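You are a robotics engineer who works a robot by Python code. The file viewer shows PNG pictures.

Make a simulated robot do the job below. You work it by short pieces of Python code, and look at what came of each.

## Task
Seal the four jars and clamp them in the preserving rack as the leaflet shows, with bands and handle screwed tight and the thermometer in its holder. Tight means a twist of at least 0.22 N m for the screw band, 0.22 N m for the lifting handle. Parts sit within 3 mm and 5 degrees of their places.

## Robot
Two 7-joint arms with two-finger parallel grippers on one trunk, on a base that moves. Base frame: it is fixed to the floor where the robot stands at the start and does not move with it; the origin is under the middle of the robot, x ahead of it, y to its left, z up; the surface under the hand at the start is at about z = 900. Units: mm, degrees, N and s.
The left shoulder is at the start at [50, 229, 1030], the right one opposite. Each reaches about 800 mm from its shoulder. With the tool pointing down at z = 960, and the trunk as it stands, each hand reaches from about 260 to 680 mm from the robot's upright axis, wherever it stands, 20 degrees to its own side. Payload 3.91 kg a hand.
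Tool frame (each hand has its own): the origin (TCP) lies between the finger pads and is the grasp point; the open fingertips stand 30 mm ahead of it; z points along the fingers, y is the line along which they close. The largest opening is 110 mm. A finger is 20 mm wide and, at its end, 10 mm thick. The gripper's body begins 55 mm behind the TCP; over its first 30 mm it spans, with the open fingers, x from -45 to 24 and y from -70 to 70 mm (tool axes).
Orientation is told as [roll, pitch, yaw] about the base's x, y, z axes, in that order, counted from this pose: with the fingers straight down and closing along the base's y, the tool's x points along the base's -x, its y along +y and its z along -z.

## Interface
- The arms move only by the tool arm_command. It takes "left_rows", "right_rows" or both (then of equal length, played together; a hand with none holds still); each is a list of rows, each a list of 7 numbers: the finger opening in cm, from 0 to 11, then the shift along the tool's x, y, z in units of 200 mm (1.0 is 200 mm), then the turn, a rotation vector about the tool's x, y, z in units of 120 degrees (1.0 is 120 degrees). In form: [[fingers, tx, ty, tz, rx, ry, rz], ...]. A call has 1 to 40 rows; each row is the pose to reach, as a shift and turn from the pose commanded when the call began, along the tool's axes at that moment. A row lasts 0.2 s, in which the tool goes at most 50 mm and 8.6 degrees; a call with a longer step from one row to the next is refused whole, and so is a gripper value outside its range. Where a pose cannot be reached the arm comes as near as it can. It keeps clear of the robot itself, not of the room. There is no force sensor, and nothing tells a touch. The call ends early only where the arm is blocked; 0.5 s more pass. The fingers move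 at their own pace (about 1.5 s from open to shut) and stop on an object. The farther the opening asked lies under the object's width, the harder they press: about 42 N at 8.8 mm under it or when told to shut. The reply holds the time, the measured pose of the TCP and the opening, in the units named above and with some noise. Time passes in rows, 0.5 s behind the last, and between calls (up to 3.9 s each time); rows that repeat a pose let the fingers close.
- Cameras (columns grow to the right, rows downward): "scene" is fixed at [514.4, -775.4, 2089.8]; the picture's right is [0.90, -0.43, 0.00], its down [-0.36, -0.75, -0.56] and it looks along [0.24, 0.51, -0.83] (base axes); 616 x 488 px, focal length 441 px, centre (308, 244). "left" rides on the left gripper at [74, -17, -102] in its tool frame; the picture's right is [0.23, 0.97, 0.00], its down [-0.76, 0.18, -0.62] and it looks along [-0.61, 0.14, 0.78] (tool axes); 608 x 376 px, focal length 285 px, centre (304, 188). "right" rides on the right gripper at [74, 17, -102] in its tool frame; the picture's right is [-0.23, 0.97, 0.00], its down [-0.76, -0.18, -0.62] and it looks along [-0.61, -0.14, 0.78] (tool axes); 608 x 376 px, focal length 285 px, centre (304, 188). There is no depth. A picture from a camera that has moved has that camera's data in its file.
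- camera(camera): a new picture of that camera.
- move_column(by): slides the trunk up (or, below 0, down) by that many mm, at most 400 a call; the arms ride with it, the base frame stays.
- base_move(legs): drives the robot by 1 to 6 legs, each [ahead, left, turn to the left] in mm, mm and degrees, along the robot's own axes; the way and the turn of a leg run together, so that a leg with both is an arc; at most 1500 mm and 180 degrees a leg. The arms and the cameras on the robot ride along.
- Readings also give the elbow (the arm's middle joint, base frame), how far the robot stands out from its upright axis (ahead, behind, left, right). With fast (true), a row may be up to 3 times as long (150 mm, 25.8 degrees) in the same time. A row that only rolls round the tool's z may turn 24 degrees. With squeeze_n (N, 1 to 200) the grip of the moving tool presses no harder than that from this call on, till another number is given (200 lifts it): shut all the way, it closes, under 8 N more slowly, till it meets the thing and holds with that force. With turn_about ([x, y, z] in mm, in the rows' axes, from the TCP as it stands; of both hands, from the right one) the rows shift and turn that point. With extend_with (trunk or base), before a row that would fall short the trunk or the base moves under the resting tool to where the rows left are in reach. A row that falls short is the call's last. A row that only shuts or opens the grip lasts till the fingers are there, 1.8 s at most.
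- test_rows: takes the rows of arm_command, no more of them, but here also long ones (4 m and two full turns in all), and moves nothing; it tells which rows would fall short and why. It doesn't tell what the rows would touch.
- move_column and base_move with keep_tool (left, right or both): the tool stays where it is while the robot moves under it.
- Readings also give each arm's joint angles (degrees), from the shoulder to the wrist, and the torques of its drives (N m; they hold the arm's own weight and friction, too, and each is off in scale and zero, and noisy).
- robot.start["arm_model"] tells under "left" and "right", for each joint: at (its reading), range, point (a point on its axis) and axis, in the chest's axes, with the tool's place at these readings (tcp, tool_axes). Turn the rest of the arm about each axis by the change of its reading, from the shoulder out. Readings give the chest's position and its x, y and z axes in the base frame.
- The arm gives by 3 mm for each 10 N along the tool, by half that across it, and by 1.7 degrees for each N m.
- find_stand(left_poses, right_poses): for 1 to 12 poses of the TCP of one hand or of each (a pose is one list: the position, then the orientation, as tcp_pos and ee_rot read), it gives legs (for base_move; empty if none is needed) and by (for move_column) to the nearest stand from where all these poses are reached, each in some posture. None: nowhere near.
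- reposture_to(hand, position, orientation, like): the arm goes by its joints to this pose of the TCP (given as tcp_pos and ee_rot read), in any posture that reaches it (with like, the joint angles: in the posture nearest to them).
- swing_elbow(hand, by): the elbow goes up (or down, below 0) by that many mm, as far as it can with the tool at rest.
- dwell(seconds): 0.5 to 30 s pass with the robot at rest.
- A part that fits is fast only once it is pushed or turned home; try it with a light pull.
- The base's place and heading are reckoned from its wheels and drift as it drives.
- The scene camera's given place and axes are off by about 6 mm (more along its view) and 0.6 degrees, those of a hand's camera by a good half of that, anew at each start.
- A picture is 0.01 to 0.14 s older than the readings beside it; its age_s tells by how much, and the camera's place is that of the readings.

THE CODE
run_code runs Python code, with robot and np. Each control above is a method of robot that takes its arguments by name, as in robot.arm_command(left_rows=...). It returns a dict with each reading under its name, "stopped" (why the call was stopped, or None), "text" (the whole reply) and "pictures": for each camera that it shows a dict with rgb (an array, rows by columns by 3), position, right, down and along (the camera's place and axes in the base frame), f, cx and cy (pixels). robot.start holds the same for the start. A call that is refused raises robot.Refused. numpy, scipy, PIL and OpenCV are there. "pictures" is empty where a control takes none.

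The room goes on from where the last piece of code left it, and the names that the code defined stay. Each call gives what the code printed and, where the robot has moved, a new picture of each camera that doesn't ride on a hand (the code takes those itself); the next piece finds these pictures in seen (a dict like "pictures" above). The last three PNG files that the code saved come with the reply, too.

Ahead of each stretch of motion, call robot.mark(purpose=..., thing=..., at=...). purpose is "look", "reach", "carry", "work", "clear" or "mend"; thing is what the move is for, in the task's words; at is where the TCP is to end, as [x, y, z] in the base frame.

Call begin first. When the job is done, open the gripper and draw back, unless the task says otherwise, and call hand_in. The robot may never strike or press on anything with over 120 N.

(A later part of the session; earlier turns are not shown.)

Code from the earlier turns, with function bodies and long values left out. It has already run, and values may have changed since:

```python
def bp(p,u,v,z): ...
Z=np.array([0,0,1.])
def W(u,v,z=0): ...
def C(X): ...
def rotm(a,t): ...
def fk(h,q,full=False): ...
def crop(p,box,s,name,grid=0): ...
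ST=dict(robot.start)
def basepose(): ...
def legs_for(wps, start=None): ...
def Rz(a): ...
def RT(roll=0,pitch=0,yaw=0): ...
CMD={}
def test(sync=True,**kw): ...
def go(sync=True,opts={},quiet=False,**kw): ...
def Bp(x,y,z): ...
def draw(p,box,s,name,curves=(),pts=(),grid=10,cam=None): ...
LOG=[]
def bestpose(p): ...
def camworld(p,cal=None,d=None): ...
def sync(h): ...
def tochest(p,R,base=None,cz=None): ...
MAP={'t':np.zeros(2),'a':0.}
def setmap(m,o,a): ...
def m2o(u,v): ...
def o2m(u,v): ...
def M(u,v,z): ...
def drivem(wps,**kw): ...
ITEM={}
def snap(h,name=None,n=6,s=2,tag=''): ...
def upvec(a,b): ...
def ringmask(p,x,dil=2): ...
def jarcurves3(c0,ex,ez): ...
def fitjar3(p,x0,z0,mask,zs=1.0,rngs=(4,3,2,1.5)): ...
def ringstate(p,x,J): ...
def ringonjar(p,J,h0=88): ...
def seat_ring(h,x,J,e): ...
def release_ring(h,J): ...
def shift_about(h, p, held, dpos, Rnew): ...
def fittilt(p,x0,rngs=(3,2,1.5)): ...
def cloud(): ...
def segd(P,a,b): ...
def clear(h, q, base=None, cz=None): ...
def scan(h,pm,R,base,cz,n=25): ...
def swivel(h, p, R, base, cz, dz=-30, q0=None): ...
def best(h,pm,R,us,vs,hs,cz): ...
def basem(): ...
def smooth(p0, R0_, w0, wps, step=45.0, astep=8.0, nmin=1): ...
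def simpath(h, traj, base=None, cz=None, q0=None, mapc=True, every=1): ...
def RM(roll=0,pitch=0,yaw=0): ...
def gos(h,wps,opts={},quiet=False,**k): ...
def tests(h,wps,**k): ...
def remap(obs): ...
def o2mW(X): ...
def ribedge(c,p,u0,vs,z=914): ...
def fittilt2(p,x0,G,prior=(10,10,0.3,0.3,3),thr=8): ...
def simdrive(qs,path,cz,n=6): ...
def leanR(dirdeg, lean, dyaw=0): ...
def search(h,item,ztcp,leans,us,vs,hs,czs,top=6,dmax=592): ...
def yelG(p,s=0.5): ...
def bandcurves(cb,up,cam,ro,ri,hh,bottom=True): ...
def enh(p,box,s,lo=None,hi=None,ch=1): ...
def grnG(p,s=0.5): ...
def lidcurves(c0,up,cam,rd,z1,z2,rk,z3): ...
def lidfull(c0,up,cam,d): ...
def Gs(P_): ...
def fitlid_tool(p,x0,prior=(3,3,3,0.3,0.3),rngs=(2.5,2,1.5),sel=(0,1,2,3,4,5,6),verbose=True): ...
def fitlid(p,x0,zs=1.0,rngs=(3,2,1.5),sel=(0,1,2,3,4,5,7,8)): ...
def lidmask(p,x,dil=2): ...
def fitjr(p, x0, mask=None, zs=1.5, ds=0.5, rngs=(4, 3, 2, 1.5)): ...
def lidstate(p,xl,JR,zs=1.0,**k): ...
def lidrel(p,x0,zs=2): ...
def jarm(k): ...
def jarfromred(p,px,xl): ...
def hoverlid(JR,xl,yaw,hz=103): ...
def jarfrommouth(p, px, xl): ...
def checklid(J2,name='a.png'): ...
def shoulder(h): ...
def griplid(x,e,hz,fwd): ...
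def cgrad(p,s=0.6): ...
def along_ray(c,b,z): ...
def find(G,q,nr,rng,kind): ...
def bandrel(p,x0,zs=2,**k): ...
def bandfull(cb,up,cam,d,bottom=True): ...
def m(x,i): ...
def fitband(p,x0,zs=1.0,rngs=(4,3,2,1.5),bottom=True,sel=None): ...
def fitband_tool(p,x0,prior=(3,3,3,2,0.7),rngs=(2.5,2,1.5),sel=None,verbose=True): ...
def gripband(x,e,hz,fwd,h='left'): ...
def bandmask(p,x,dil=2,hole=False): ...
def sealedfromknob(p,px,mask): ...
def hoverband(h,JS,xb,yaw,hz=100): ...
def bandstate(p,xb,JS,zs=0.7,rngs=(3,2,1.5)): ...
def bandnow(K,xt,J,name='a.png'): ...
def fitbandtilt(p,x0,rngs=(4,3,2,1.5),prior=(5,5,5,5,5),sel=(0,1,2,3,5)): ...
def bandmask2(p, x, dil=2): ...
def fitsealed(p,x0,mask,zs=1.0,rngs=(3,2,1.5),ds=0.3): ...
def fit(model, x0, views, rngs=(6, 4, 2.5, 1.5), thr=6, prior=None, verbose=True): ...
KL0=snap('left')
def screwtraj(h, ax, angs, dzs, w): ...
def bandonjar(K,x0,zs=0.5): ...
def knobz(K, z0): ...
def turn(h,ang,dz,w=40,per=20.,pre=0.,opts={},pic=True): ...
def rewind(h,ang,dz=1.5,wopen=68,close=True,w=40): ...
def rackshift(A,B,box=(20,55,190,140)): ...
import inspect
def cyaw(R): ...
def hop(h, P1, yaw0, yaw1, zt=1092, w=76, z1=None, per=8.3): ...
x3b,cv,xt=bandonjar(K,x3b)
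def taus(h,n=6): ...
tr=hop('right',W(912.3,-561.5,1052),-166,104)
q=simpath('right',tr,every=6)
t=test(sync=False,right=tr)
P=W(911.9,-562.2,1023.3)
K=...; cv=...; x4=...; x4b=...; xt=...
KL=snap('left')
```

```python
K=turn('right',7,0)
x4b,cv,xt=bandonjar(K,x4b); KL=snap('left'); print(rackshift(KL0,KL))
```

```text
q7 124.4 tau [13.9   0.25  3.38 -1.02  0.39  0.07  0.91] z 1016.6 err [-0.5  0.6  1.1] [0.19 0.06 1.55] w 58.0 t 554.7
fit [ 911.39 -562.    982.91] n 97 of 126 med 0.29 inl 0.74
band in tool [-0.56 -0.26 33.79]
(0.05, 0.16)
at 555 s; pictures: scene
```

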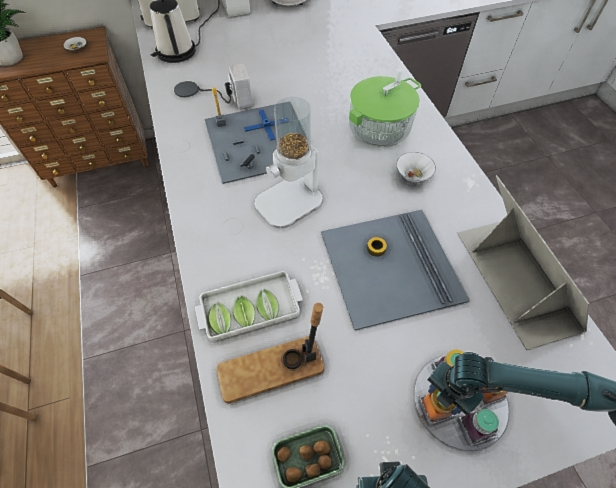

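```python
for i,p in enumerate(LOG):
    if 330<p['t']<500:
        b=p['base']; ln=np.degrees(np.arccos(-p['R'][2,2]))
        print(i,p['t'],p['h'],C(p['tcp']).round(),'lean',ln.round(1),'yaw',round(cyaw(p['R'])),'w',p['w'],'base',C(b[:2]).round(),round(b[2]+7.75),'cz',p['chest'][0][2])
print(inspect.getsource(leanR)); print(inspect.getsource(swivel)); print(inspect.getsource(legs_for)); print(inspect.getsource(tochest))
```

```text
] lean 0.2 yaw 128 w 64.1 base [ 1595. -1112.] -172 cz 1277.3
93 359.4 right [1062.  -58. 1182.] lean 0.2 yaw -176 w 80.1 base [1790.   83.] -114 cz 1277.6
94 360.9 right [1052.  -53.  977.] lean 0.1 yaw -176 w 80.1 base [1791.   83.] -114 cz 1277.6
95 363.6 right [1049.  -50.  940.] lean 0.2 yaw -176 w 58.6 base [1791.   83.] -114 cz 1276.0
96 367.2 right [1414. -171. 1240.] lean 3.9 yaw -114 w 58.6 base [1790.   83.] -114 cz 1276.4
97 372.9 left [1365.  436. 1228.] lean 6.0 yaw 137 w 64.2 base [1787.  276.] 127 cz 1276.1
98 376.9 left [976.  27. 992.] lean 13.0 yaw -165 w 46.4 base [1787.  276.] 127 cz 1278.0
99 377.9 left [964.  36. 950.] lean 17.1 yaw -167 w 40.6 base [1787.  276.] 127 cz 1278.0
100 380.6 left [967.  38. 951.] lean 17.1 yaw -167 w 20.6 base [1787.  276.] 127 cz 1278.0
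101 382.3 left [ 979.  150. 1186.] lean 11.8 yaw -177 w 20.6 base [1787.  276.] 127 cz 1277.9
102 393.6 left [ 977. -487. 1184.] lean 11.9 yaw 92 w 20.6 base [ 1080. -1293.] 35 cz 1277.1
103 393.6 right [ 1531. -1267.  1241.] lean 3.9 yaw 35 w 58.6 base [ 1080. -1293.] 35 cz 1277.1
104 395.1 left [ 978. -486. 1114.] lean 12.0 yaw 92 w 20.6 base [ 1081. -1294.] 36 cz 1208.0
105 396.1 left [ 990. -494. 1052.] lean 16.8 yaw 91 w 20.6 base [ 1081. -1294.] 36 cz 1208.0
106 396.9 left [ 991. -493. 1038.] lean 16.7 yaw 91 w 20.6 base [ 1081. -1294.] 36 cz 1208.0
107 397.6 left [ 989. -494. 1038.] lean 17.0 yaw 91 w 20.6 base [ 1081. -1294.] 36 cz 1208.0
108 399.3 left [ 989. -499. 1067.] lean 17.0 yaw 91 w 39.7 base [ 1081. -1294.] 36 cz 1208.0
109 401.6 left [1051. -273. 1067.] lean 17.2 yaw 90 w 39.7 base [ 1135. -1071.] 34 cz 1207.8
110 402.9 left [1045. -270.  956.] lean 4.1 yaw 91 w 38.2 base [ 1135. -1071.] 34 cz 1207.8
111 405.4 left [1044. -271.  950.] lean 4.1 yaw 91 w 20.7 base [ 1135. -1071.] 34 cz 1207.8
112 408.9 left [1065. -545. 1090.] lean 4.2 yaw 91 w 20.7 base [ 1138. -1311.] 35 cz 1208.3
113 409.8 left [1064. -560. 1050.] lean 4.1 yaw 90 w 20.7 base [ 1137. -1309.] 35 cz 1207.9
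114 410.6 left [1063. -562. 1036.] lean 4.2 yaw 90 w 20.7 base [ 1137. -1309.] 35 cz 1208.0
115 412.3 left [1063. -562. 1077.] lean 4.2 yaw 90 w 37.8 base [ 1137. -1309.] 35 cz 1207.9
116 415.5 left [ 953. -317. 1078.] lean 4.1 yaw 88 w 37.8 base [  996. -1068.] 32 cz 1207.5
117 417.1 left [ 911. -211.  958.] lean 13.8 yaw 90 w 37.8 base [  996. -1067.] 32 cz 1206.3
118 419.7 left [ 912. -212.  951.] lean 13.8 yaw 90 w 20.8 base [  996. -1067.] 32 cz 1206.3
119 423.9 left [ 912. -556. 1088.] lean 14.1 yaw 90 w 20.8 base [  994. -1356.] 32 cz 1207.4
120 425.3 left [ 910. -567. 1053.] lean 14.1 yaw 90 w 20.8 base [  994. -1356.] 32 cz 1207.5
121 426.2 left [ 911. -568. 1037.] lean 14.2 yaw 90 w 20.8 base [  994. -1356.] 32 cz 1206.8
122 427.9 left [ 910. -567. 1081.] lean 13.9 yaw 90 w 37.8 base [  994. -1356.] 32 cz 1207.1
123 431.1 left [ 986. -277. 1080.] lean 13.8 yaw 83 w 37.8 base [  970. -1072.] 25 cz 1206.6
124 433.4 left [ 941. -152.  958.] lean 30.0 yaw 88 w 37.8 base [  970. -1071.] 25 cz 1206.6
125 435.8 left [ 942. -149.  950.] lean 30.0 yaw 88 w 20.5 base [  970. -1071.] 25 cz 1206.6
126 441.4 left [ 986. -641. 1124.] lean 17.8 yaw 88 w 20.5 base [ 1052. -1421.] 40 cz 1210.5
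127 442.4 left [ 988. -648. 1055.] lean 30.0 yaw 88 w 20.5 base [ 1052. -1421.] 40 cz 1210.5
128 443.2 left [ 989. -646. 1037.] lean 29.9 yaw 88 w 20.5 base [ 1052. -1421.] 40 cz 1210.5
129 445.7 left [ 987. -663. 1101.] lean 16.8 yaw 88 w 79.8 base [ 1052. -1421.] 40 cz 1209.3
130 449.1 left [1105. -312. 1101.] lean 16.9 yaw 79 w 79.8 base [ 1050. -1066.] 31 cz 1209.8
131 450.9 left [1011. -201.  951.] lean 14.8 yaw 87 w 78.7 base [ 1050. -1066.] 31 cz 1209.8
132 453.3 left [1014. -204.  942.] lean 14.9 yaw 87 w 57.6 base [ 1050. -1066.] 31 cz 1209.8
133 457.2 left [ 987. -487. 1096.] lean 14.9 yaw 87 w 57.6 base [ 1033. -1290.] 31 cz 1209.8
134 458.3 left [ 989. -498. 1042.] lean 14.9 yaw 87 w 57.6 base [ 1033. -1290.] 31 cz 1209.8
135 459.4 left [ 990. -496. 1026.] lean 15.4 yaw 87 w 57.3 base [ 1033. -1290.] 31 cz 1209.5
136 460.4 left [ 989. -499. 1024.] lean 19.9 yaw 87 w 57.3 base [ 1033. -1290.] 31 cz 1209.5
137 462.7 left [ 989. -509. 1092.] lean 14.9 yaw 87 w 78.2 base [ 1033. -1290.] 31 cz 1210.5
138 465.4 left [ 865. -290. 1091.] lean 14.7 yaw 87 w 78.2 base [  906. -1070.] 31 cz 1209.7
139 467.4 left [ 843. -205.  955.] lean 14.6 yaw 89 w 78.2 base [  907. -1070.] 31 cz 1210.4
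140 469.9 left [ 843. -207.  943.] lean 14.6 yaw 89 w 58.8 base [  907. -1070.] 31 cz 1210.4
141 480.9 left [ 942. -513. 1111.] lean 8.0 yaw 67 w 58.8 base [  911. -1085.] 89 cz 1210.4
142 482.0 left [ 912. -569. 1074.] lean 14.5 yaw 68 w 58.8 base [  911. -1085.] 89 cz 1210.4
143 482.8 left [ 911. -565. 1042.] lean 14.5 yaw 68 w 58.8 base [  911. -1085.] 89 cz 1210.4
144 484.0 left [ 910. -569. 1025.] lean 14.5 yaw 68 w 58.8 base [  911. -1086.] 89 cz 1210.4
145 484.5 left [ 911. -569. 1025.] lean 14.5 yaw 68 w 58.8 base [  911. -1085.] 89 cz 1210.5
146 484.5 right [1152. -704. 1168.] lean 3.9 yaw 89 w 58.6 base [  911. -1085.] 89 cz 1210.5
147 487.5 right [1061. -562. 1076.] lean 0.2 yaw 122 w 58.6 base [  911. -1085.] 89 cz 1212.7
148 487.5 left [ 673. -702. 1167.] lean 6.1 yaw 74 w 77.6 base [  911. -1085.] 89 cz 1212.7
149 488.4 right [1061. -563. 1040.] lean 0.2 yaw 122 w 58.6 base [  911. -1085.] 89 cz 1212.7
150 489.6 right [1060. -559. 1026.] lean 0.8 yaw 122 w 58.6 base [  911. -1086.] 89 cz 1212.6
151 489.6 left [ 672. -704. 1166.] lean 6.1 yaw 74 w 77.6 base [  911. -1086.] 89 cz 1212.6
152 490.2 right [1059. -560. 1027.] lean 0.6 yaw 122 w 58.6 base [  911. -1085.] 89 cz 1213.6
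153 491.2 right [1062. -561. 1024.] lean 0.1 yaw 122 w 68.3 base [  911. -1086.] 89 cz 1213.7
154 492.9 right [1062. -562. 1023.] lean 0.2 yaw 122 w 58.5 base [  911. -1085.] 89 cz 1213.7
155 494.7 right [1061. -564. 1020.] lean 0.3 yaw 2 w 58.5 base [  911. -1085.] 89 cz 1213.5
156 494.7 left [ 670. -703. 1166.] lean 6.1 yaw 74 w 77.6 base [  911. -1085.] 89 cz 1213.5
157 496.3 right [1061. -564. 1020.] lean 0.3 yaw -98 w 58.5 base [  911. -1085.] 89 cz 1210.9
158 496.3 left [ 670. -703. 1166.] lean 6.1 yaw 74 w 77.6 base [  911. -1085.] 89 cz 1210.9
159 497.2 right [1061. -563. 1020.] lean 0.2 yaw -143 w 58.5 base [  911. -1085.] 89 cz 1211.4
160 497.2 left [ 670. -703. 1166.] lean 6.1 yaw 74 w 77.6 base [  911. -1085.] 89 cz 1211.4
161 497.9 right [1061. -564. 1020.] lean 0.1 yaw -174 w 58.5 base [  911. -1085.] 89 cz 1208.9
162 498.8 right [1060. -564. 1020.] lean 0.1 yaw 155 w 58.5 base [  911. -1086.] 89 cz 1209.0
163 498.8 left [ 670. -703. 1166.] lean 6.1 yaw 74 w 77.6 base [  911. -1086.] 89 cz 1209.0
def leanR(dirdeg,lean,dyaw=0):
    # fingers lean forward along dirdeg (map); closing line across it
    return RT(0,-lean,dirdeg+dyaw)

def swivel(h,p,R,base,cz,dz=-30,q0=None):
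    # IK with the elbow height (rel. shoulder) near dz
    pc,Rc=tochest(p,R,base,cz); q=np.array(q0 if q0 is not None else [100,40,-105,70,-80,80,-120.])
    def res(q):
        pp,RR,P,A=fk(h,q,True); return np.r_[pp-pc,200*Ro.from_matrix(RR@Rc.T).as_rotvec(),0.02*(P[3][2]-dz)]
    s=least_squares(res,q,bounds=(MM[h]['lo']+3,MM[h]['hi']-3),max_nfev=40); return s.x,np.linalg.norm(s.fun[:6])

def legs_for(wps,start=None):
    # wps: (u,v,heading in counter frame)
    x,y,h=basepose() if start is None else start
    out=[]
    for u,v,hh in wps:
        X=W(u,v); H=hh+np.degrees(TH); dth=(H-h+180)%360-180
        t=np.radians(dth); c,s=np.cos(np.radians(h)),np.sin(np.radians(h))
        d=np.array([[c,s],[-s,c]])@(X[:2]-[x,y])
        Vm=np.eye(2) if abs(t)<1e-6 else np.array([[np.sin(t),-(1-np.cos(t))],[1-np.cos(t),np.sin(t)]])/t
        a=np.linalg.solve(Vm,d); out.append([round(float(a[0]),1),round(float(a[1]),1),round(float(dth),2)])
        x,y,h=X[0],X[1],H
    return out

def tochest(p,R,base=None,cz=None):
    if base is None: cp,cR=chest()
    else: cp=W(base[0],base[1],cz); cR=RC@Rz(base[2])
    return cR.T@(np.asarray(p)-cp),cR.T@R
at 555 s; pictures: none, as the robot has not moved
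```

```python
search('right',ITEM['band2'],944,[16,18,20,22,24,26,28],[143],[-140,-100,-60,-20],[60,70,80,90],[1120,1160,1200],top=10)
search('left',(875,661),946,[0],[100,143],[500,560,620,680],[-20,-30,-45,-60],[1160,1210],top=10,dmax=570)
```

```text
right [1061.20092923  -14.9137653 ]
   (26, np.float64(105.0), (143, -100, 80), 1120, array([ 150.,   93., -144.,   37., -105.,   67., -160.]), 592, 6)
   (26, np.float64(124.0), (143, -60, 80), 1120, array([ 142.,   98., -124.,   39., -116.,   71., -160.]), 589, 3)
   (26, np.float64(124.0), (143, -20, 70), 1120, array([  66.,   85.,  -62.,   38., -103.,   66., -159.]), 590, 3)
   (26, np.float64(145.0), (143, -20, 80), 1120, array([ 127.,  101., -109.,   40., -116.,   71., -160.]), 588, 0)
   (26, np.float64(125.0), (143, -60, 80), 1160, array([ 136.,   98., -133.,   38., -105.,   62., -158.]), 590, 3)
   (26, np.float64(146.0), (143, -20, 80), 1160, array([ 122.,  101., -119.,   38., -105.,   62., -158.]), 590, 0)
   (28, np.float64(82.0), (143, -140, 80), 1120, array([  50.,   88.,  -51.,   37., -100.,   62., -158.]), 591, 10)
   (28, np.float64(107.0), (143, -140, 90), 1120, array([ 120.,  103., -103.,   38., -116.,   68., -160.]), 590, 6)
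   (28, np.float64(124.0), (143, -100, 90), 1120, array([ 112.,  107.,  -96.,   40., -115.,   68., -159.]), 587, 3)
   (28, np.float64(98.0), (143, -60, 70), 1120, array([  63.,   82.,  -57.,   40., -107.,   65., -158.]), 587, 6)
left (875, 661)
   (0, np.float64(242.0), (100, 500, -60), 1160, array([ 134.,   99., -128.,   55.,  -98.,   92., -152.]), 559, 9)
   (0, np.float64(240.0), (100, 560, -60), 1160, array([ 143.,   93., -144.,   58.,  -91.,   88., -150.]), 553, 3)
   (0, np.float64(239.0), (100, 620, -60), 1160, array([  51.,   84.,  -50.,   58.,  -94.,   89., -151.]), 553, -3)
   (0, np.float64(239.0), (100, 680, -60), 1160, array([  68.,   77.,  -64.,   55.,  -96.,   91., -152.]), 560, -9)
   (0, np.float64(240.0), (143, 500, -45), 1160, array([  61.,   79.,  -58.,   65.,  -96.,   91., -147.]), 536, 4)
   (0, np.float64(242.0), (143, 500, -60), 1160, array([ 111.,  106., -107.,   72.,  -97.,   92., -144.]), 517, 10)
   (0, np.float64(239.0), (143, 560, -45), 1160, array([  69.,   73.,  -66.,   65.,  -97.,   92., -147.]), 536, -3)
   (0, np.float64(240.0), (143, 560, -60), 1160, array([ 121.,  101., -117.,   74.,  -96.,   92., -142.]), 510, 3)
   (0, np.float64(239.0), (143, 620, -45), 1160, array([  76.,   66.,  -72.,   63.,  -97.,   92., -148.]), 542, -9)
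   (0, np.float64(239.0), (143, 620, -60), 1160, array([ 146.,   96., -144.,   74.,  -95.,   90., -142.]), 510, -3)
at 555 s; pictures: none, as the robot has not moved
```

```python
b=basepose(); hb=b[2]+7.75
Pc=Bp(340,-330,1160); y0=cyaw(CMD['right'][1]); y1=hb-38
print(y0,y1,C(Pc))
def away(h,P1,yaw0,yaw1,zt=1095,w=76,per=8.3,lean=0):
    p0,R0c=CMD[h]; n=int(np.ceil(abs(yaw1-yaw0)/per)); t=np.arange(1,n+1)/n
    ss=lambda x:(lambda y:y*y*(3-2*y))(np.clip(x,0,1))
    out=[(p0,R0c,w)]*2
    for a in t:
        s=ss((a-0.22)/0.78); p=p0+(P1-p0)*s
        p[2]=p0[2]+(zt-p0[2])*ss(a/0.3)+(P1[2]-zt)*ss((a-0.15)/0.85)
        out.append((p,Rz((yaw1-yaw0)*a)@R0c@rotm(np.array([0,1.,0]),np.radians(-lean*s)),w))
    return out
tr=away('right',Pc,y0,y1)
qr=simpath('right',tr,every=4); print(test(sync=False,right=tr)['text'])
ql=np.array(ST['left_joint angles'])
path=[(1016,-1049,89.5),(450,-1130,88),(90,-760,84),(130,-50,78)]
simdrive({'right':qr,'left':ql},path,1212,n=5)
```

```text
-156.0 51.349999999999994 [1244.43674617 -749.28540309 1160.        ]
0 [ 912. -562. 1016.] [  96.    7. -101.   69.  -80.   83.  126.] 0.0 [207. 110.  50.  51.  55.]
4 [ 912. -562. 1043.] [ 98.   7. -98.  69. -80.  86. 101.] 0.0 [211. 135.  71.  57.  91.]
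8 [ 918. -565. 1098.] [102.   8. -94.  68. -78.  92.  68.] 0.0 [220. 182. 116.  93. 156.]
12 [ 976. -598. 1113.] [103.  21. -91.  85. -78.  94.  38.] 0.0 [217. 198. 120. 109. 157.]
16 [1072. -652. 1130.] [104.  41. -88. 104. -76.  99.   6.] 0.0 [264. 220. 171. 167. 173.]
20 [1169. -707. 1147.] [105.  61. -83. 116. -74. 105. -34.] 0.0 [351. 238. 201. 164. 244.]
24 [1235. -744. 1158.] [106.  74. -79. 120. -72. 110. -76.] 0.0 [417. 257. 219. 188. 271.]
26 [1244. -749. 1160.] [105.  76. -78. 121. -72. 111. -94.] 0.0 [426. 262. 224. 200. 282.]
27 rows: every row is in reach
every row is in reach
[  903. -1065.    89.] [('right', [1238.0, -732.0, 1164.0], [422.0, 306.0, 273.0, 245.0, 328.0]), ('left', [666.0, -684.0, 1171.0], [594.0, 403.0, 375.0, 372.0, 443.0])]
[  790. -1081.    89.] [('right', [1127.0, -750.0, 1164.0], [441.0, 324.0, 264.0, 231.0, 322.0]), ('left', [555.0, -699.0, 1171.0], [668.0, 455.0, 428.0, 419.0, 492.0])]
[  676. -1098.    89.] [('right', [1015.0, -767.0, 1164.0], [434.0, 340.0, 283.0, 262.0, 350.0]), ('left', [443.0, -714.0, 1171.0], [742.0, 523.0, 500.0, 484.0, 559.0])]
[  563. -1114.    88.] [('right', [904.0, -785.0, 1164.0], [438.0, 383.0, 336.0, 326.0, 407.0]), ('left', [332.0, -729.0, 1171.0], [817.0, 604.0, 583.0, 563.0, 639.0])]
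[  450. -1130.    88.] [('right', [792.0, -803.0, 1164.0], [468.0, 442.0, 411.0, 401.0, 483.0]), ('left', [221.0, -744.0, 1171.0], [892.0, 693.0, 674.0, 651.0, 726.0])]
[  378. -1056.    87.] [('right', [725.0, -734.0, 1164.0], [429.0, 419.0, 401.0, 379.0, 452.0]), ('left', [154.0, -666.0, 1171.0], [875.0, 701.0, 682.0, 655.0, 730.0])]
[ 306. -982.   86.] [('right', [657.0, -665.0, 1164.0], [408.0, 367.0, 347.0, 330.0, 403.0]), ('left', [88.0, -589.0, 1171.0], [869.0, 721.0, 704.0, 674.0, 748.0])]
[ 234. -908.   86.] [('right', [590.0, -596.0, 1164.0], [406.0, 333.0, 311.0, 303.0, 373.0]), ('left', [21.0, -512.0, 1171.0], [875.0, 754.0, 738.0, 706.0, 778.0])]
[ 162. -834.   85.] [('right', [522.0, -527.0, 1164.0], [400.0, 320.0, 298.0, 297.0, 365.0]), ('left', [-45.0, -435.0, 1171.0], [892.0, 798.0, 783.0, 749.0, 820.0])]
[  90. -760.   84.] [('right', [454.0, -458.0, 1164.0], [353.0, 318.0, 311.0, 300.0, 381.0]), ('left', [-111.0, -358.0, 1171.0], [920.0, 852.0, 838.0, 803.0, 871.0])]
[  98. -618.   83.] [('right', [468.0, -324.0, 1164.0], [230.0, 220.0, 256.0, 232.0, 327.0]), ('left', [-95.0, -212.0, 1171.0], [860.0, 833.0, 820.0, 784.0, 848.0])]
[ 106. -476.   82.] [('right', [482.0, -190.0, 1164.0], [118.0, 127.0, 255.0, 220.0, 321.0]), ('left', [-78.0, -66.0, 1171.0], [822.0, 838.0, 826.0, 791.0, 849.0])]
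[ 114. -334.   80.] [('right', [496.0, -56.0, 1164.0], [55.0, 65.0, 308.0, 272.0, 366.0]), ('left', [-62.0, 79.0, 1171.0], [806.0, 855.0, 848.0, 818.0, 874.0])]
[ 122. -192.   79.] [('right', [510.0, 78.0, 1164.0], [107.0, 117.0, 299.0, 292.0, 362.0]), ('left', [-45.0, 225.0, 1171.0], [815.0, 820.0, 813.0, 781.0, 845.0])]
[130. -50.  78.] [('right', [524.0, 212.0, 1164.0], [216.0, 213.0, 241.0, 224.0, 306.0]), ('left', [-28.0, 370.0, 1171.0], [848.0, 805.0, 799.0, 766.0, 827.0])]
at 555 s; pictures: scene
```

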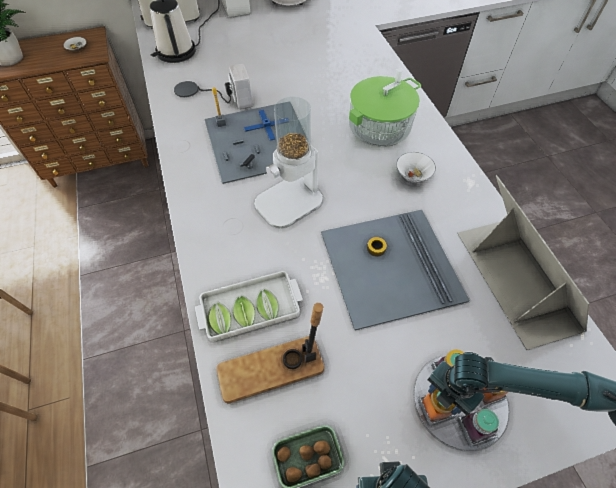

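```python
Pc=Bp(430,-240,1160); y1=hb-10
tr=away('right',Pc,y0,y1,lean=4)
qr=simpath('right',tr,every=8); print(test(sync=False,right=tr)['text'])
path=[(450,-1130,88),(80,-760,88),(95,-280,84),(130,-50,78)]
simdrive({'right':qr},path,1212,n=5)
print(fk('right',qr,True)[2].round(), fk('left',ql,True)[2].round())
```

```text
0 [ 912. -562. 1016.] [  96.    7. -101.   69.  -80.   83.  126.] 0.0 [207. 110.  50.  51.  55.]
8 [ 912. -562. 1089.] [101.   7. -95.  67. -78.  91.  68.] 0.0 [220. 174. 110.  86. 149.]
16 [ 991. -593. 1121.] [103.  22. -90.  83. -78.  98.   6.] 0.0 [217. 205. 127. 115. 167.]
24 [1113. -642. 1150.] [104.  44. -84. 103. -79. 104. -62.] 0.0 [278. 217. 190. 175. 215.]
30 [1155. -658. 1160.] [ 103.   54.  -80.  108.  -79.  105. -114.] 0.0 [315. 224. 180. 160. 255.]
31 rows: every row is in reach
every row is in reach
[  376. -1056.    88.] [('right', [631.0, -636.0, 1164.0], [376.0, 362.0, 336.0, 329.0, 405.0])]
[ 302. -982.   88.] [('right', [557.0, -562.0, 1164.0], [377.0, 333.0, 307.0, 289.0, 379.0])]
[ 228. -908.   88.] [('right', [483.0, -488.0, 1164.0], [340.0, 312.0, 308.0, 280.0, 378.0])]
[ 154. -834.   88.] [('right', [409.0, -414.0, 1164.0], [291.0, 293.0, 338.0, 304.0, 405.0])]
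[  80. -760.   88.] [('right', [335.0, -340.0, 1164.0], [267.0, 277.0, 391.0, 355.0, 453.0])]
[  83. -664.   87.] [('right', [344.0, -248.0, 1164.0], [203.0, 213.0, 379.0, 343.0, 436.0])]
[  86. -568.   86.] [('right', [353.0, -156.0, 1164.0], [156.0, 166.0, 386.0, 352.0, 436.0])]
[  89. -472.   86.] [('right', [362.0, -63.0, 1164.0], [140.0, 150.0, 412.0, 382.0, 448.0])]
[  92. -376.   85.] [('right', [370.0, 29.0, 1164.0], [161.0, 171.0, 451.0, 423.0, 477.0])]
[  95. -280.   84.] [('right', [379.0, 121.0, 1164.0], [211.0, 221.0, 407.0, 376.0, 469.0])]
[ 102. -234.   83.] [('right', [394.0, 161.0, 1164.0], [231.0, 241.0, 382.0, 350.0, 443.0])]
[ 109. -188.   82.] [('right', [409.0, 201.0, 1164.0], [255.0, 265.0, 359.0, 327.0, 419.0])]
[ 116. -142.   80.] [('right', [425.0, 240.0, 1164.0], [233.0, 243.0, 340.0, 307.0, 399.0])]
[123. -96.  79.] [('right', [440.0, 280.0, 1164.0], [202.0, 212.0, 325.0, 292.0, 382.0])]
[130. -50.  78.] [('right', [454.0, 319.0, 1164.0], [172.0, 182.0, 311.0, 278.0, 368.0])]
[[  50. -165.    0.]
 [  50. -229.    0.]
 [ 104. -304.   13.]
 [ 243. -467.   49.]
 [ 309. -402.   82.]
 [ 415. -238.  142.]
 [ 419. -239.   87.]] [[ 50. 165.   0.]
 [ 50. 229.   0.]
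 [ 96. 310.   8.]
 [217. 488.  35.]
 [273. 419.  75.]
 [359. 248. 148.]
 [364. 246.  93.]]
at 555 s; pictures: scene
```

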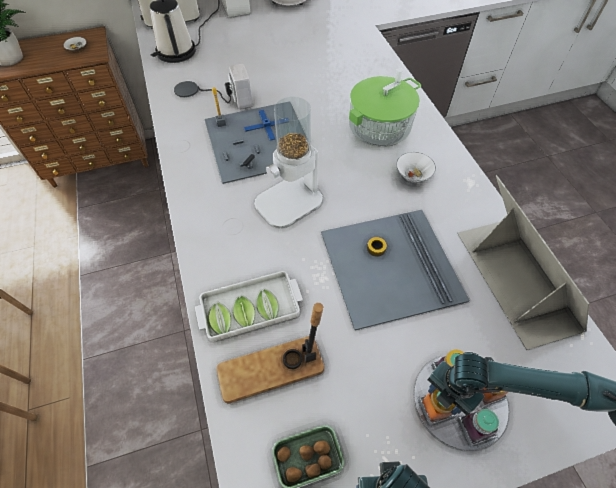

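```python
robot.mark(purpose='clear',thing='screw band on the left jar',at=[float(v) for v in Pc])
go(sync=False,right=tr)
KR1=snap('right','r.png'); KL1=snap('left')
print(rackshift(KL0,KL1))
```

```text
right n 31 t 561.6 at [1156.2 -658.3 1159.7] err [ 0.8 -0.  -0.3] [-0.25 -0.26 -0.22] w 76.0 q [101.7, 53.7, -79.1, 108.0, -80.4, 105.6, -114.0] cz 1213.1
(0.1, -0.04)
at 562 s; pictures: scene, r.png
```

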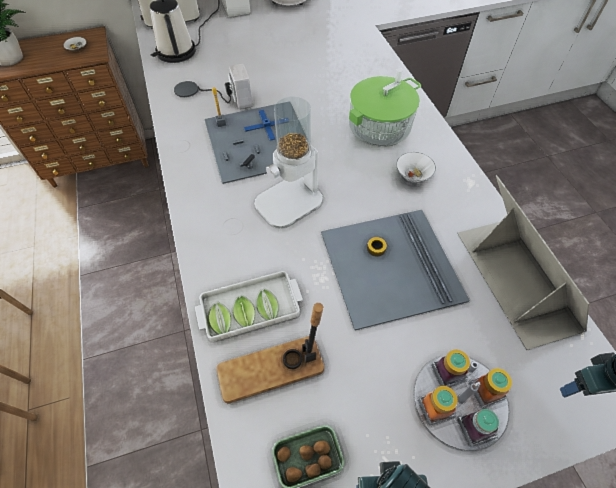

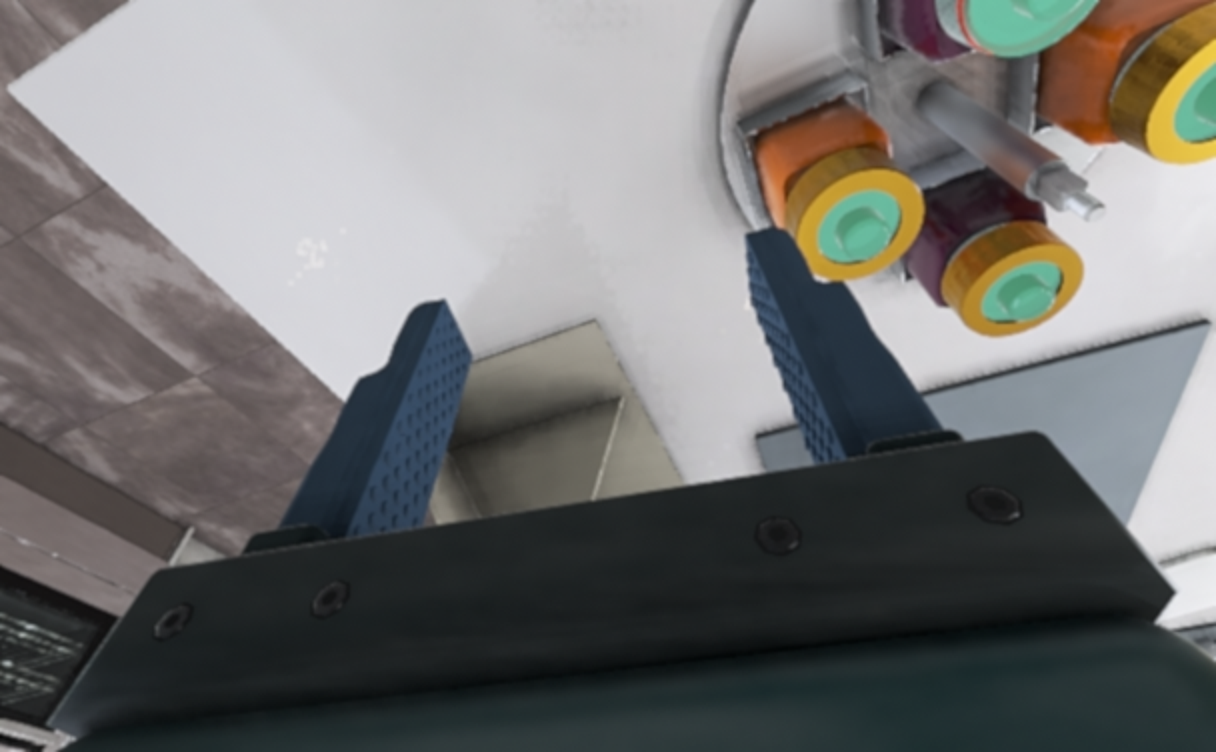

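```python
simdrive({'right':np.array(ST['right_joint angles'])},[(80,-850,88),(130,-40,78)],1212,n=8)
robot.mark(purpose='reach',thing='last screw band',at=[float(v) for v in M(*ITEM['band2'],942)])
r=drivem([(300,-1110,89),(80,-850,88),(130,-40,78)])
print(r['stopped']); sync('right'); sync('left')
KR2=snap('right','r.png')
```

```text
[  86. -749.   87.] [('right', [351.0, -334.0, 1158.0], [258.0, 268.0, 374.0, 338.0, 436.0])]
[  92. -648.   86.] [('right', [367.0, -239.0, 1158.0], [187.0, 197.0, 357.0, 321.0, 414.0])]
[  99. -546.   84.] [('right', [382.0, -144.0, 1158.0], [134.0, 144.0, 362.0, 329.0, 412.0])]
[ 105. -445.   83.] [('right', [397.0, -49.0, 1158.0], [115.0, 125.0, 389.0, 360.0, 424.0])]
[ 111. -344.   82.] [('right', [411.0, 46.0, 1158.0], [139.0, 149.0, 406.0, 380.0, 454.0])]
[ 118. -242.   80.] [('right', [426.0, 141.0, 1158.0], [195.0, 205.0, 357.0, 327.0, 420.0])]
[ 124. -141.   79.] [('right', [441.0, 235.0, 1158.0], [231.0, 240.0, 325.0, 292.0, 385.0])]
[130. -40.  78.] [('right', [455.0, 329.0, 1158.0], [165.0, 175.0, 312.0, 278.0, 368.0])]
legs [[-70.5, 715.0, -0.53], [254.2, 226.7, -1.0], [811.1, 49.1, -10.0]]
t 574.7 base uvh [ 27.3 -68.7] 77.25 chest z 1214.3 out [472.0, 295.0, 556.0, 533.0]
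  left [-127.2  355.5 1168.1] [-0.1 -6.1 62.2] w 77.6 q [99.1, 60.4, -71.5, 119.8, -76.8, 106.0, -133.2]
  right [ 357.4  298.9 1159.1] [ 0.  -3.8 67.1] w 76.0 q [101.6, 53.8, -79.1, 108.0, -80.4, 105.4, -113.9]
map [129. -35.]
None
at 575 s; pictures: scene, r.png
```

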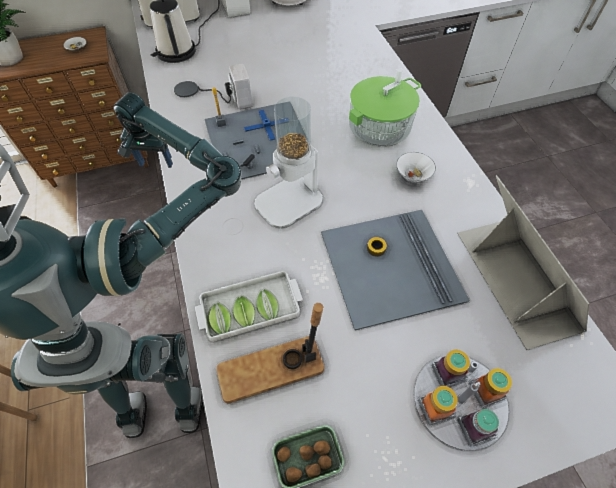

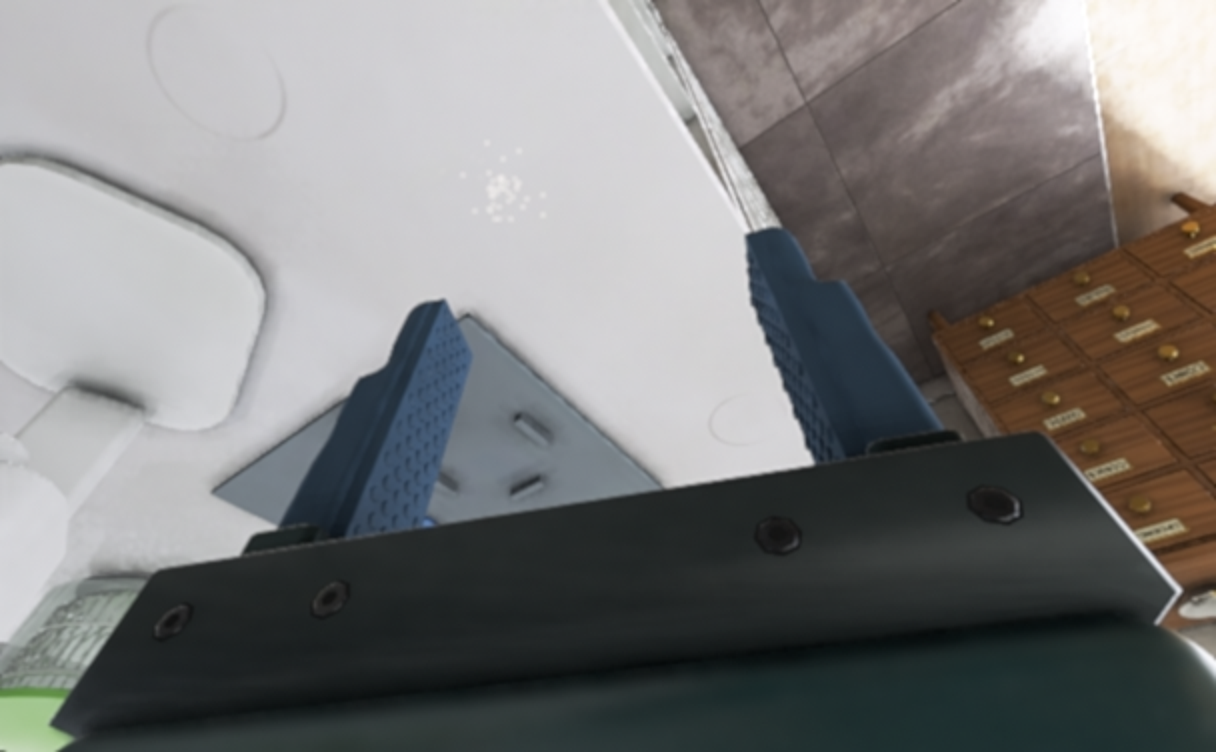

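```python
c=camworld(KR2)
pa=C(bp(c,233.7,157.6,907)); pb=C(bp(c,106.5,246,907)); pc_=C(bp(c,331,243.5,907))
print(pa,m2o(*ITEM['m1A']),pb,pc_, np.degrees(np.arctan2(*(pb-pa)[[1,0]])),np.degrees(np.arctan2(*(pc_-pa)[[1,0]])))
e1=C(bp(c,302,2,901)); e2=C(bp(c,372,114,901)); print(e1,e2,o2m(*e1[:2]),o2m(*e2[:2]),np.degrees(np.arctan2(*(e2-e1)[[1,0]])))
crop(KR2,(90,130,350,270),4,'a.png',10)
```

```text
[535.47801363 378.48682837 907.        ] [547.59711195 381.18330705] [890.73817333 381.40475362 907.        ] [533.49192421 646.92933496 907.        ] 0.47058764629504585 90.42389883452478
[337.07016256 280.7089925  901.        ] [336.66871005 441.56510997 901.        ] [438.16308364 315.65257387] [437.26786135 476.50670117] 90.14299416495783
at 575 s; pictures: a.png
```

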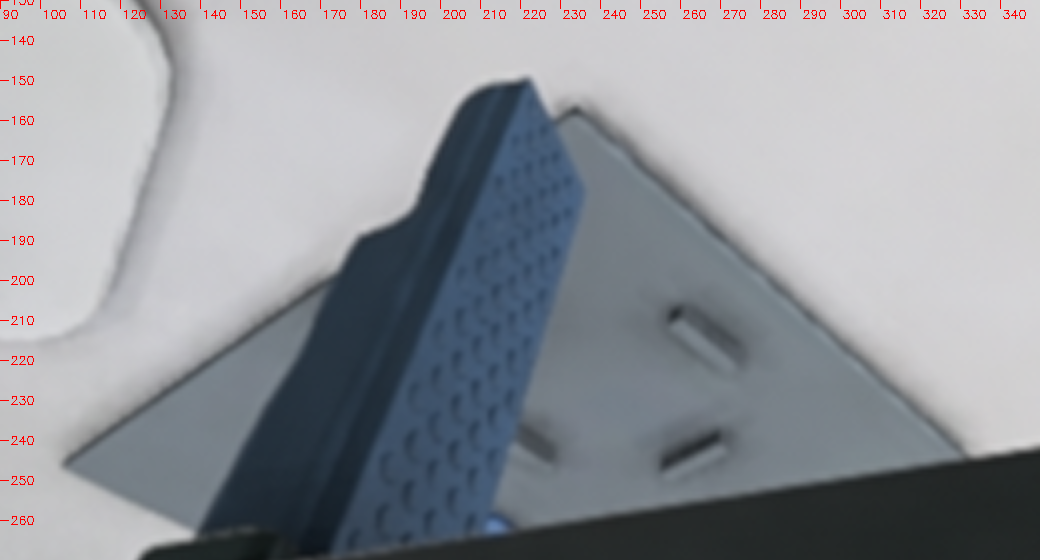

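```python
setmap(ITEM['m1A'],pa[:2],0.14); print(MAP, o2m(*C(basepose()[:2])), m2o(*ITEM['band2']))
B2=M(*ITEM['band2'],907); sh=shoulder('right'); print(C(sh))
d=C(B2-sh); dr=np.degrees(np.arctan2(d[1],d[0])); print(dr)
Rg=RT(0,-27.5,dr); fw=W(np.cos(np.radians(dr)),np.sin(np.radians(dr)),0)
Pg=B2+Z*7.5-Rg@[0,0,30]; Ppre=Pg+Z*42-fw*30
wps=[dict(p=M(700,110,1130),R=RT(0,-14,30),w=78),dict(p=M(900,-8,1070),R=RT(0,-24,dr+6)),dict(p=Ppre,R=Rg,step=35)]
trj=smooth(*CMD['right'],76,wps+[dict(p=Pg)]); simpath('right',trj,every=2); print(test(sync=False,right=trj)['text'])
```

```text
{'t': array([-111.88230446,  -39.86887732]), 'a': 0.14} [139.13104394 -29.2149957 ] [949.35189799 -52.18959764]
[ 263.37798644  -68.19632715 1214.28582984]
1.3367150407862902
0 [ 385.  265. 1159.] [ 102.   62.  -78.  115.  -80.  106. -111.] 0.0 [166. 176. 271. 238. 332.]
2 [ 442.  201. 1154.] [ 103.   78.  -77.  124.  -81.  108. -110.] 0.0 [213. 202. 220. 192. 286.]
4 [ 503.  142. 1145.] [ 103.   95.  -77.  127.  -85.  108. -114.] 0.0 [136. 146. 181. 168. 250.]
6 [ 566.   89. 1134.] [ 103.  108.  -78.  125.  -91.  106. -121.] 0.0 [ 98. 108. 156. 153. 222.]
8 [ 634.   38. 1121.] [ 103.  118.  -80.  119.  -98.  102. -130.] 0.0 [ 96. 106. 148. 126. 203.]
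10 [ 708.  -12. 1100.] [ 102.  123.  -83.  108. -105.   94. -137.] 0.0 [105. 110. 155. 122. 199.]
12 [ 778.  -44. 1075.] [ 102.  122.  -88.   95. -111.   85. -140.] 0.0 [102.  97. 170. 134. 196.]
14 [ 834.  -51. 1044.] [ 103.  116.  -95.   81. -112.   76. -142.] 0.0 [ 95.  92. 172. 140. 190.]
16 [ 886.  -53. 1003.] [ 105.  108. -105.   64. -109.   65. -145.] 0.0 [ 99. 102. 174. 155. 187.]
18 [936. -53. 941.] [ 106.   90. -142.   35.  -69.   44. -159.] 0.0 [154. 160. 182. 173. 189.]
19 rows: every row is in reach
every row is in reach
at 575 s; pictures: scene
```

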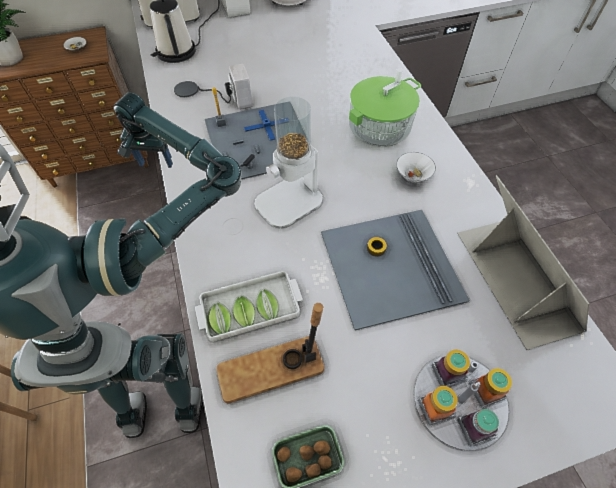

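```python
robot.mark(purpose='reach',thing='last screw band',at=[float(v) for v in Pg])
r=gos('right',wps,opts=dict(squeeze_n=25))
K=snap('right','r.png'); print(ST['right_elbow'])
```

```text
right n 18 t 578.9 at [904.8 -54.3 985.5] err [-0.7 -1.1  2.4] [-0.18 -0.    0.32] w 78.0 q [93.6, 103.0, -105.2, 55.4, -98.9, 56.2, -146.7] cz 1211.9
[520.5, -256.8, 1203.1]
at 579 s; pictures: scene, r.png
```

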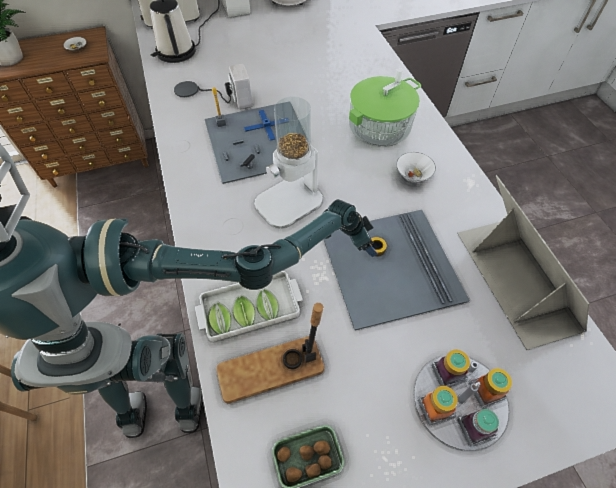

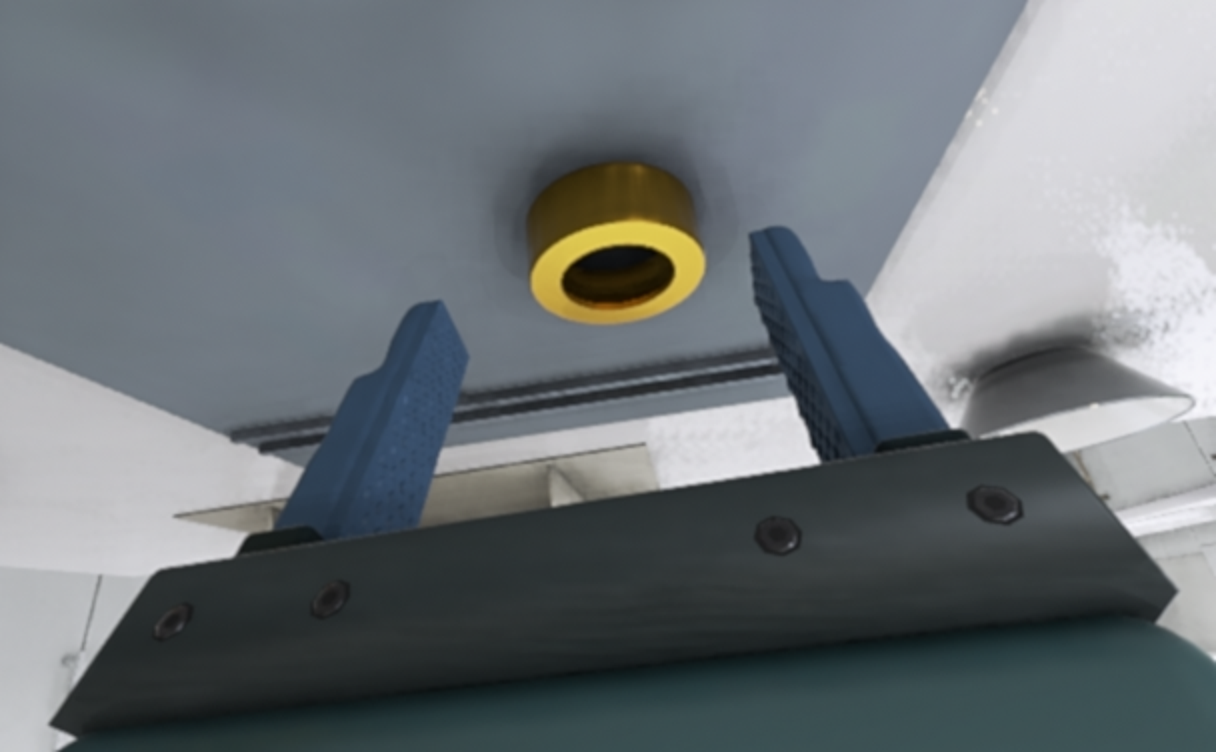

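```python
c=camworld(K); X=C(bp(c,309,137,931.1)); print(X)
x2,cv,e=bandrel(K,[X[0],X[1],907.],zs=1.5,rngs=(3,2,1.5),sel=(0,1,2,3,5))
draw(c,(240,60,380,180),7,'a.png',cv)
```

```text
[949.81504946 -50.56741989 931.1       ]
fit [954.08 -51.03 906.51] n 124 of 126 med 0.2 inl 0.98
band in tool [-7.72  2.01 92.75] tip rel band [-35.7  -3.   52.1]
at 579 s; pictures: a.png
```

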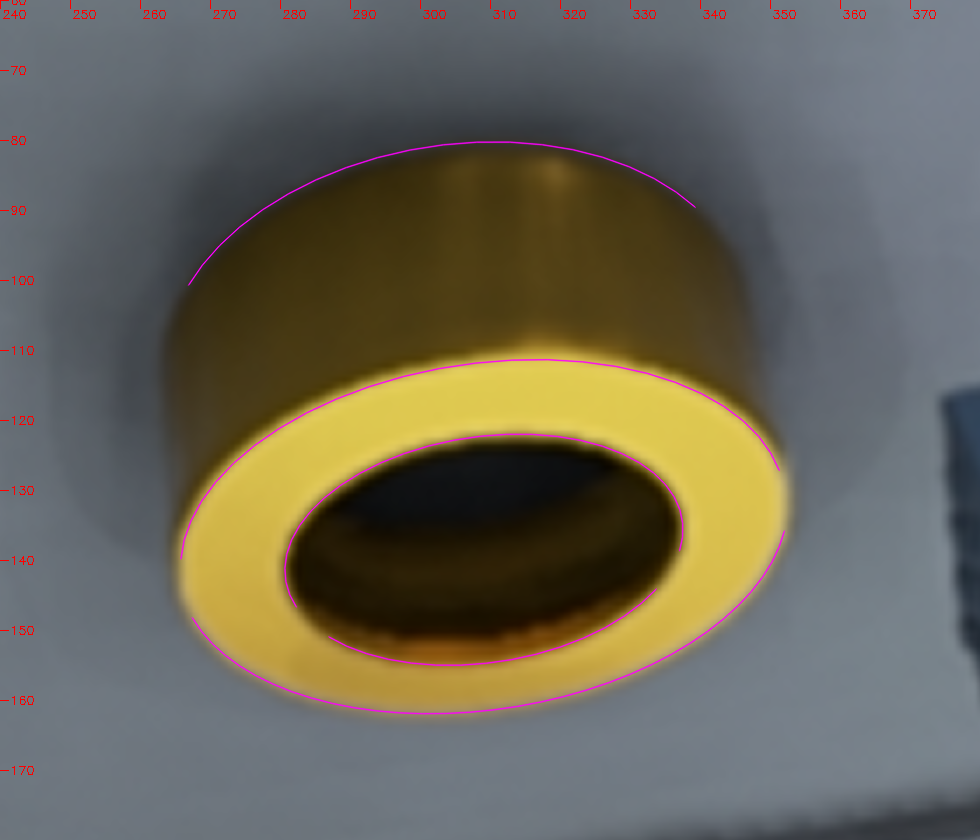

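```python
p0,R0c=CMD['right']; Rg=RT(0,-28.3,dr)
Pg=W(953.6,-51.0,907)+Z*8+fw*1.5-Rg@[0,0,30]
terr=(bestpose(K)[0]-p0); print(C(terr))
Pg=Pg-0.5*terr
wps=[dict(p=Pg+Z*14-fw*9,R=Rg,w=74,step=35),dict(p=Pg,step=14)]
trj=smooth(p0,R0c,78,wps); simpath('right',trj); t=test(sync=False,right=trj)
if 'every row' in t['text']:
    go(sync=False,right=trj); K=snap('right')
    x2,cv,e=bandrel(K,x2,zs=1.5,rngs=(3,2,1.5),sel=(0,1,2,3,5)); draw(camworld(K),(210,50,410,230),4,'a.png',cv)
```

```text
[-0.98030583 -1.17311964  2.13318701]
0 [927. -51. 961.] [  94.   96. -116.   43.  -87.   49. -152.] 0.0 [132. 139. 178. 168. 185.]
1 [937. -51. 948.] [  92.   90. -125.   35.  -73.   45. -158.] 0.0 [153. 159. 181. 172. 187.]
2 [941. -51. 940.] [  87.   87. -129.   30.  -61.   43. -163.] 0.0 [167. 171. 182. 174. 189.]
3 rows: every row is in reach
right n 3 t 579.9 at [940.5 -49.5 939.3] err [-0.9  1.2 -1. ] [ 0.09  0.   -0.04] w 74.1 q [85.5, 87.5, -126.1, 30.9, -62.6, 42.9, -161.9] cz 1211.9
fit [954.65 -51.71 904.85] n 118 of 126 med 0.19 inl 0.97
band in tool [ 4.68 -2.49 37.36] tip rel band [0.6 2.5 8.7]
at 580 s; pictures: scene, a.png
```

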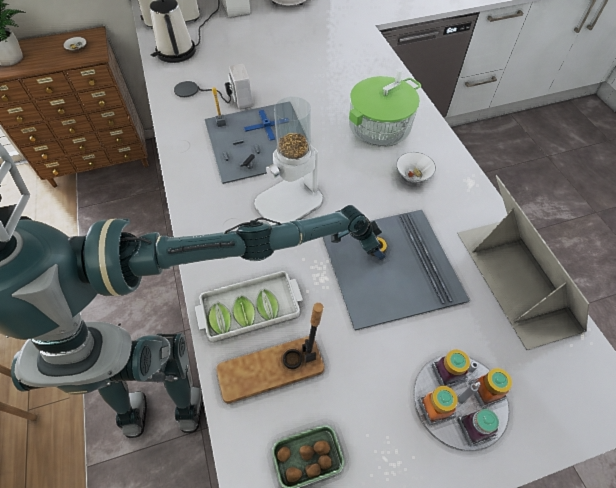

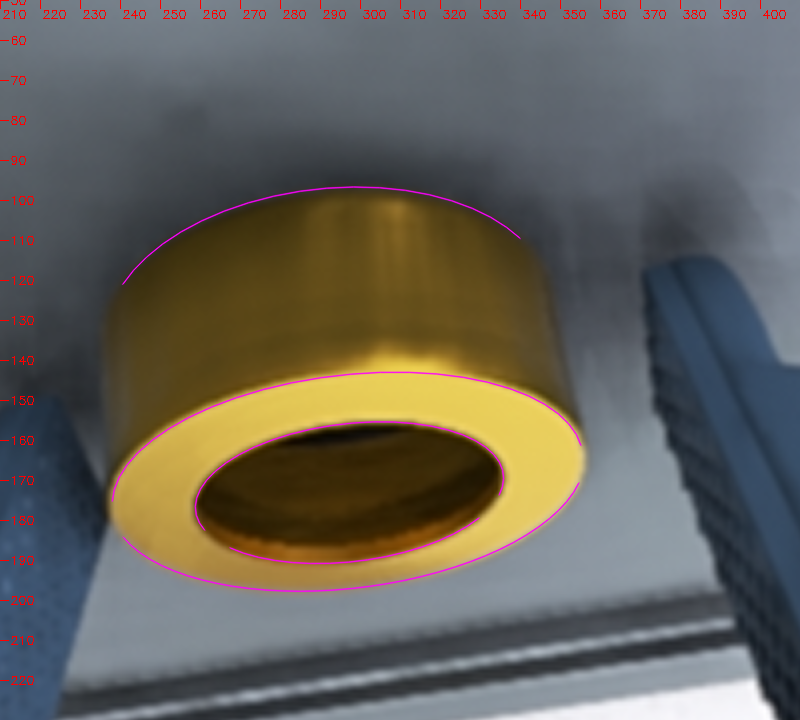

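```python
p0,R0c=CMD['right']
go(sync=False,opts=dict(squeeze_n=25),right=[dict(p=p0+W(0.5,-2.2,0),w=68,n=1),dict(w=40,n=4)])
K3=snap('right'); x2,cv,e=bandrel(K3,x2,zs=1.5,rngs=(3,2,1.5),sel=(0,1,2,3,5)); T,R=bestpose(K3); up=R.T@Z
xb2=np.r_[R.T@(W(*x2)-T),np.degrees(np.arcsin(-up[0])),np.degrees(np.arcsin(up[1]))]; print(xb2.round(2),K3['w'], upvec(*xb2[3:5]),up)
draw(camworld(K3),(210,50,410,230),4,'a.png',cv)
setmap(ITEM['band2'],[953.8,-51.2],0.14); print(MAP,o2m(*C(basepose()[:2])))
```

```text
right n 5 t 581.6 at [941.3 -52.  941. ] err [-0.6  0.9  0.7] [0.18 0.   0.01] w 58.1 q [85.3, 87.7, -125.9, 30.9, -62.3, 42.9, -162.4] cz 1211.9
fit [954.5  -52.01 906.5 ] n 109 of 126 med 0.2 inl 0.98
band in tool [ 5.17 -0.39 36.74] tip rel band [1.3 0.4 8.4]
[ 5.17 -0.39 36.74 28.3   0.17] 58.1 [-0.4741038   0.00298111 -0.88046391] [-0.47410591  0.00298111 -0.88046278]
{'t': array([-107.43420245,  -38.87927967]), 'a': 0.14} [134.65405129 -29.99548315]
at 582 s; pictures: scene, a.png
```

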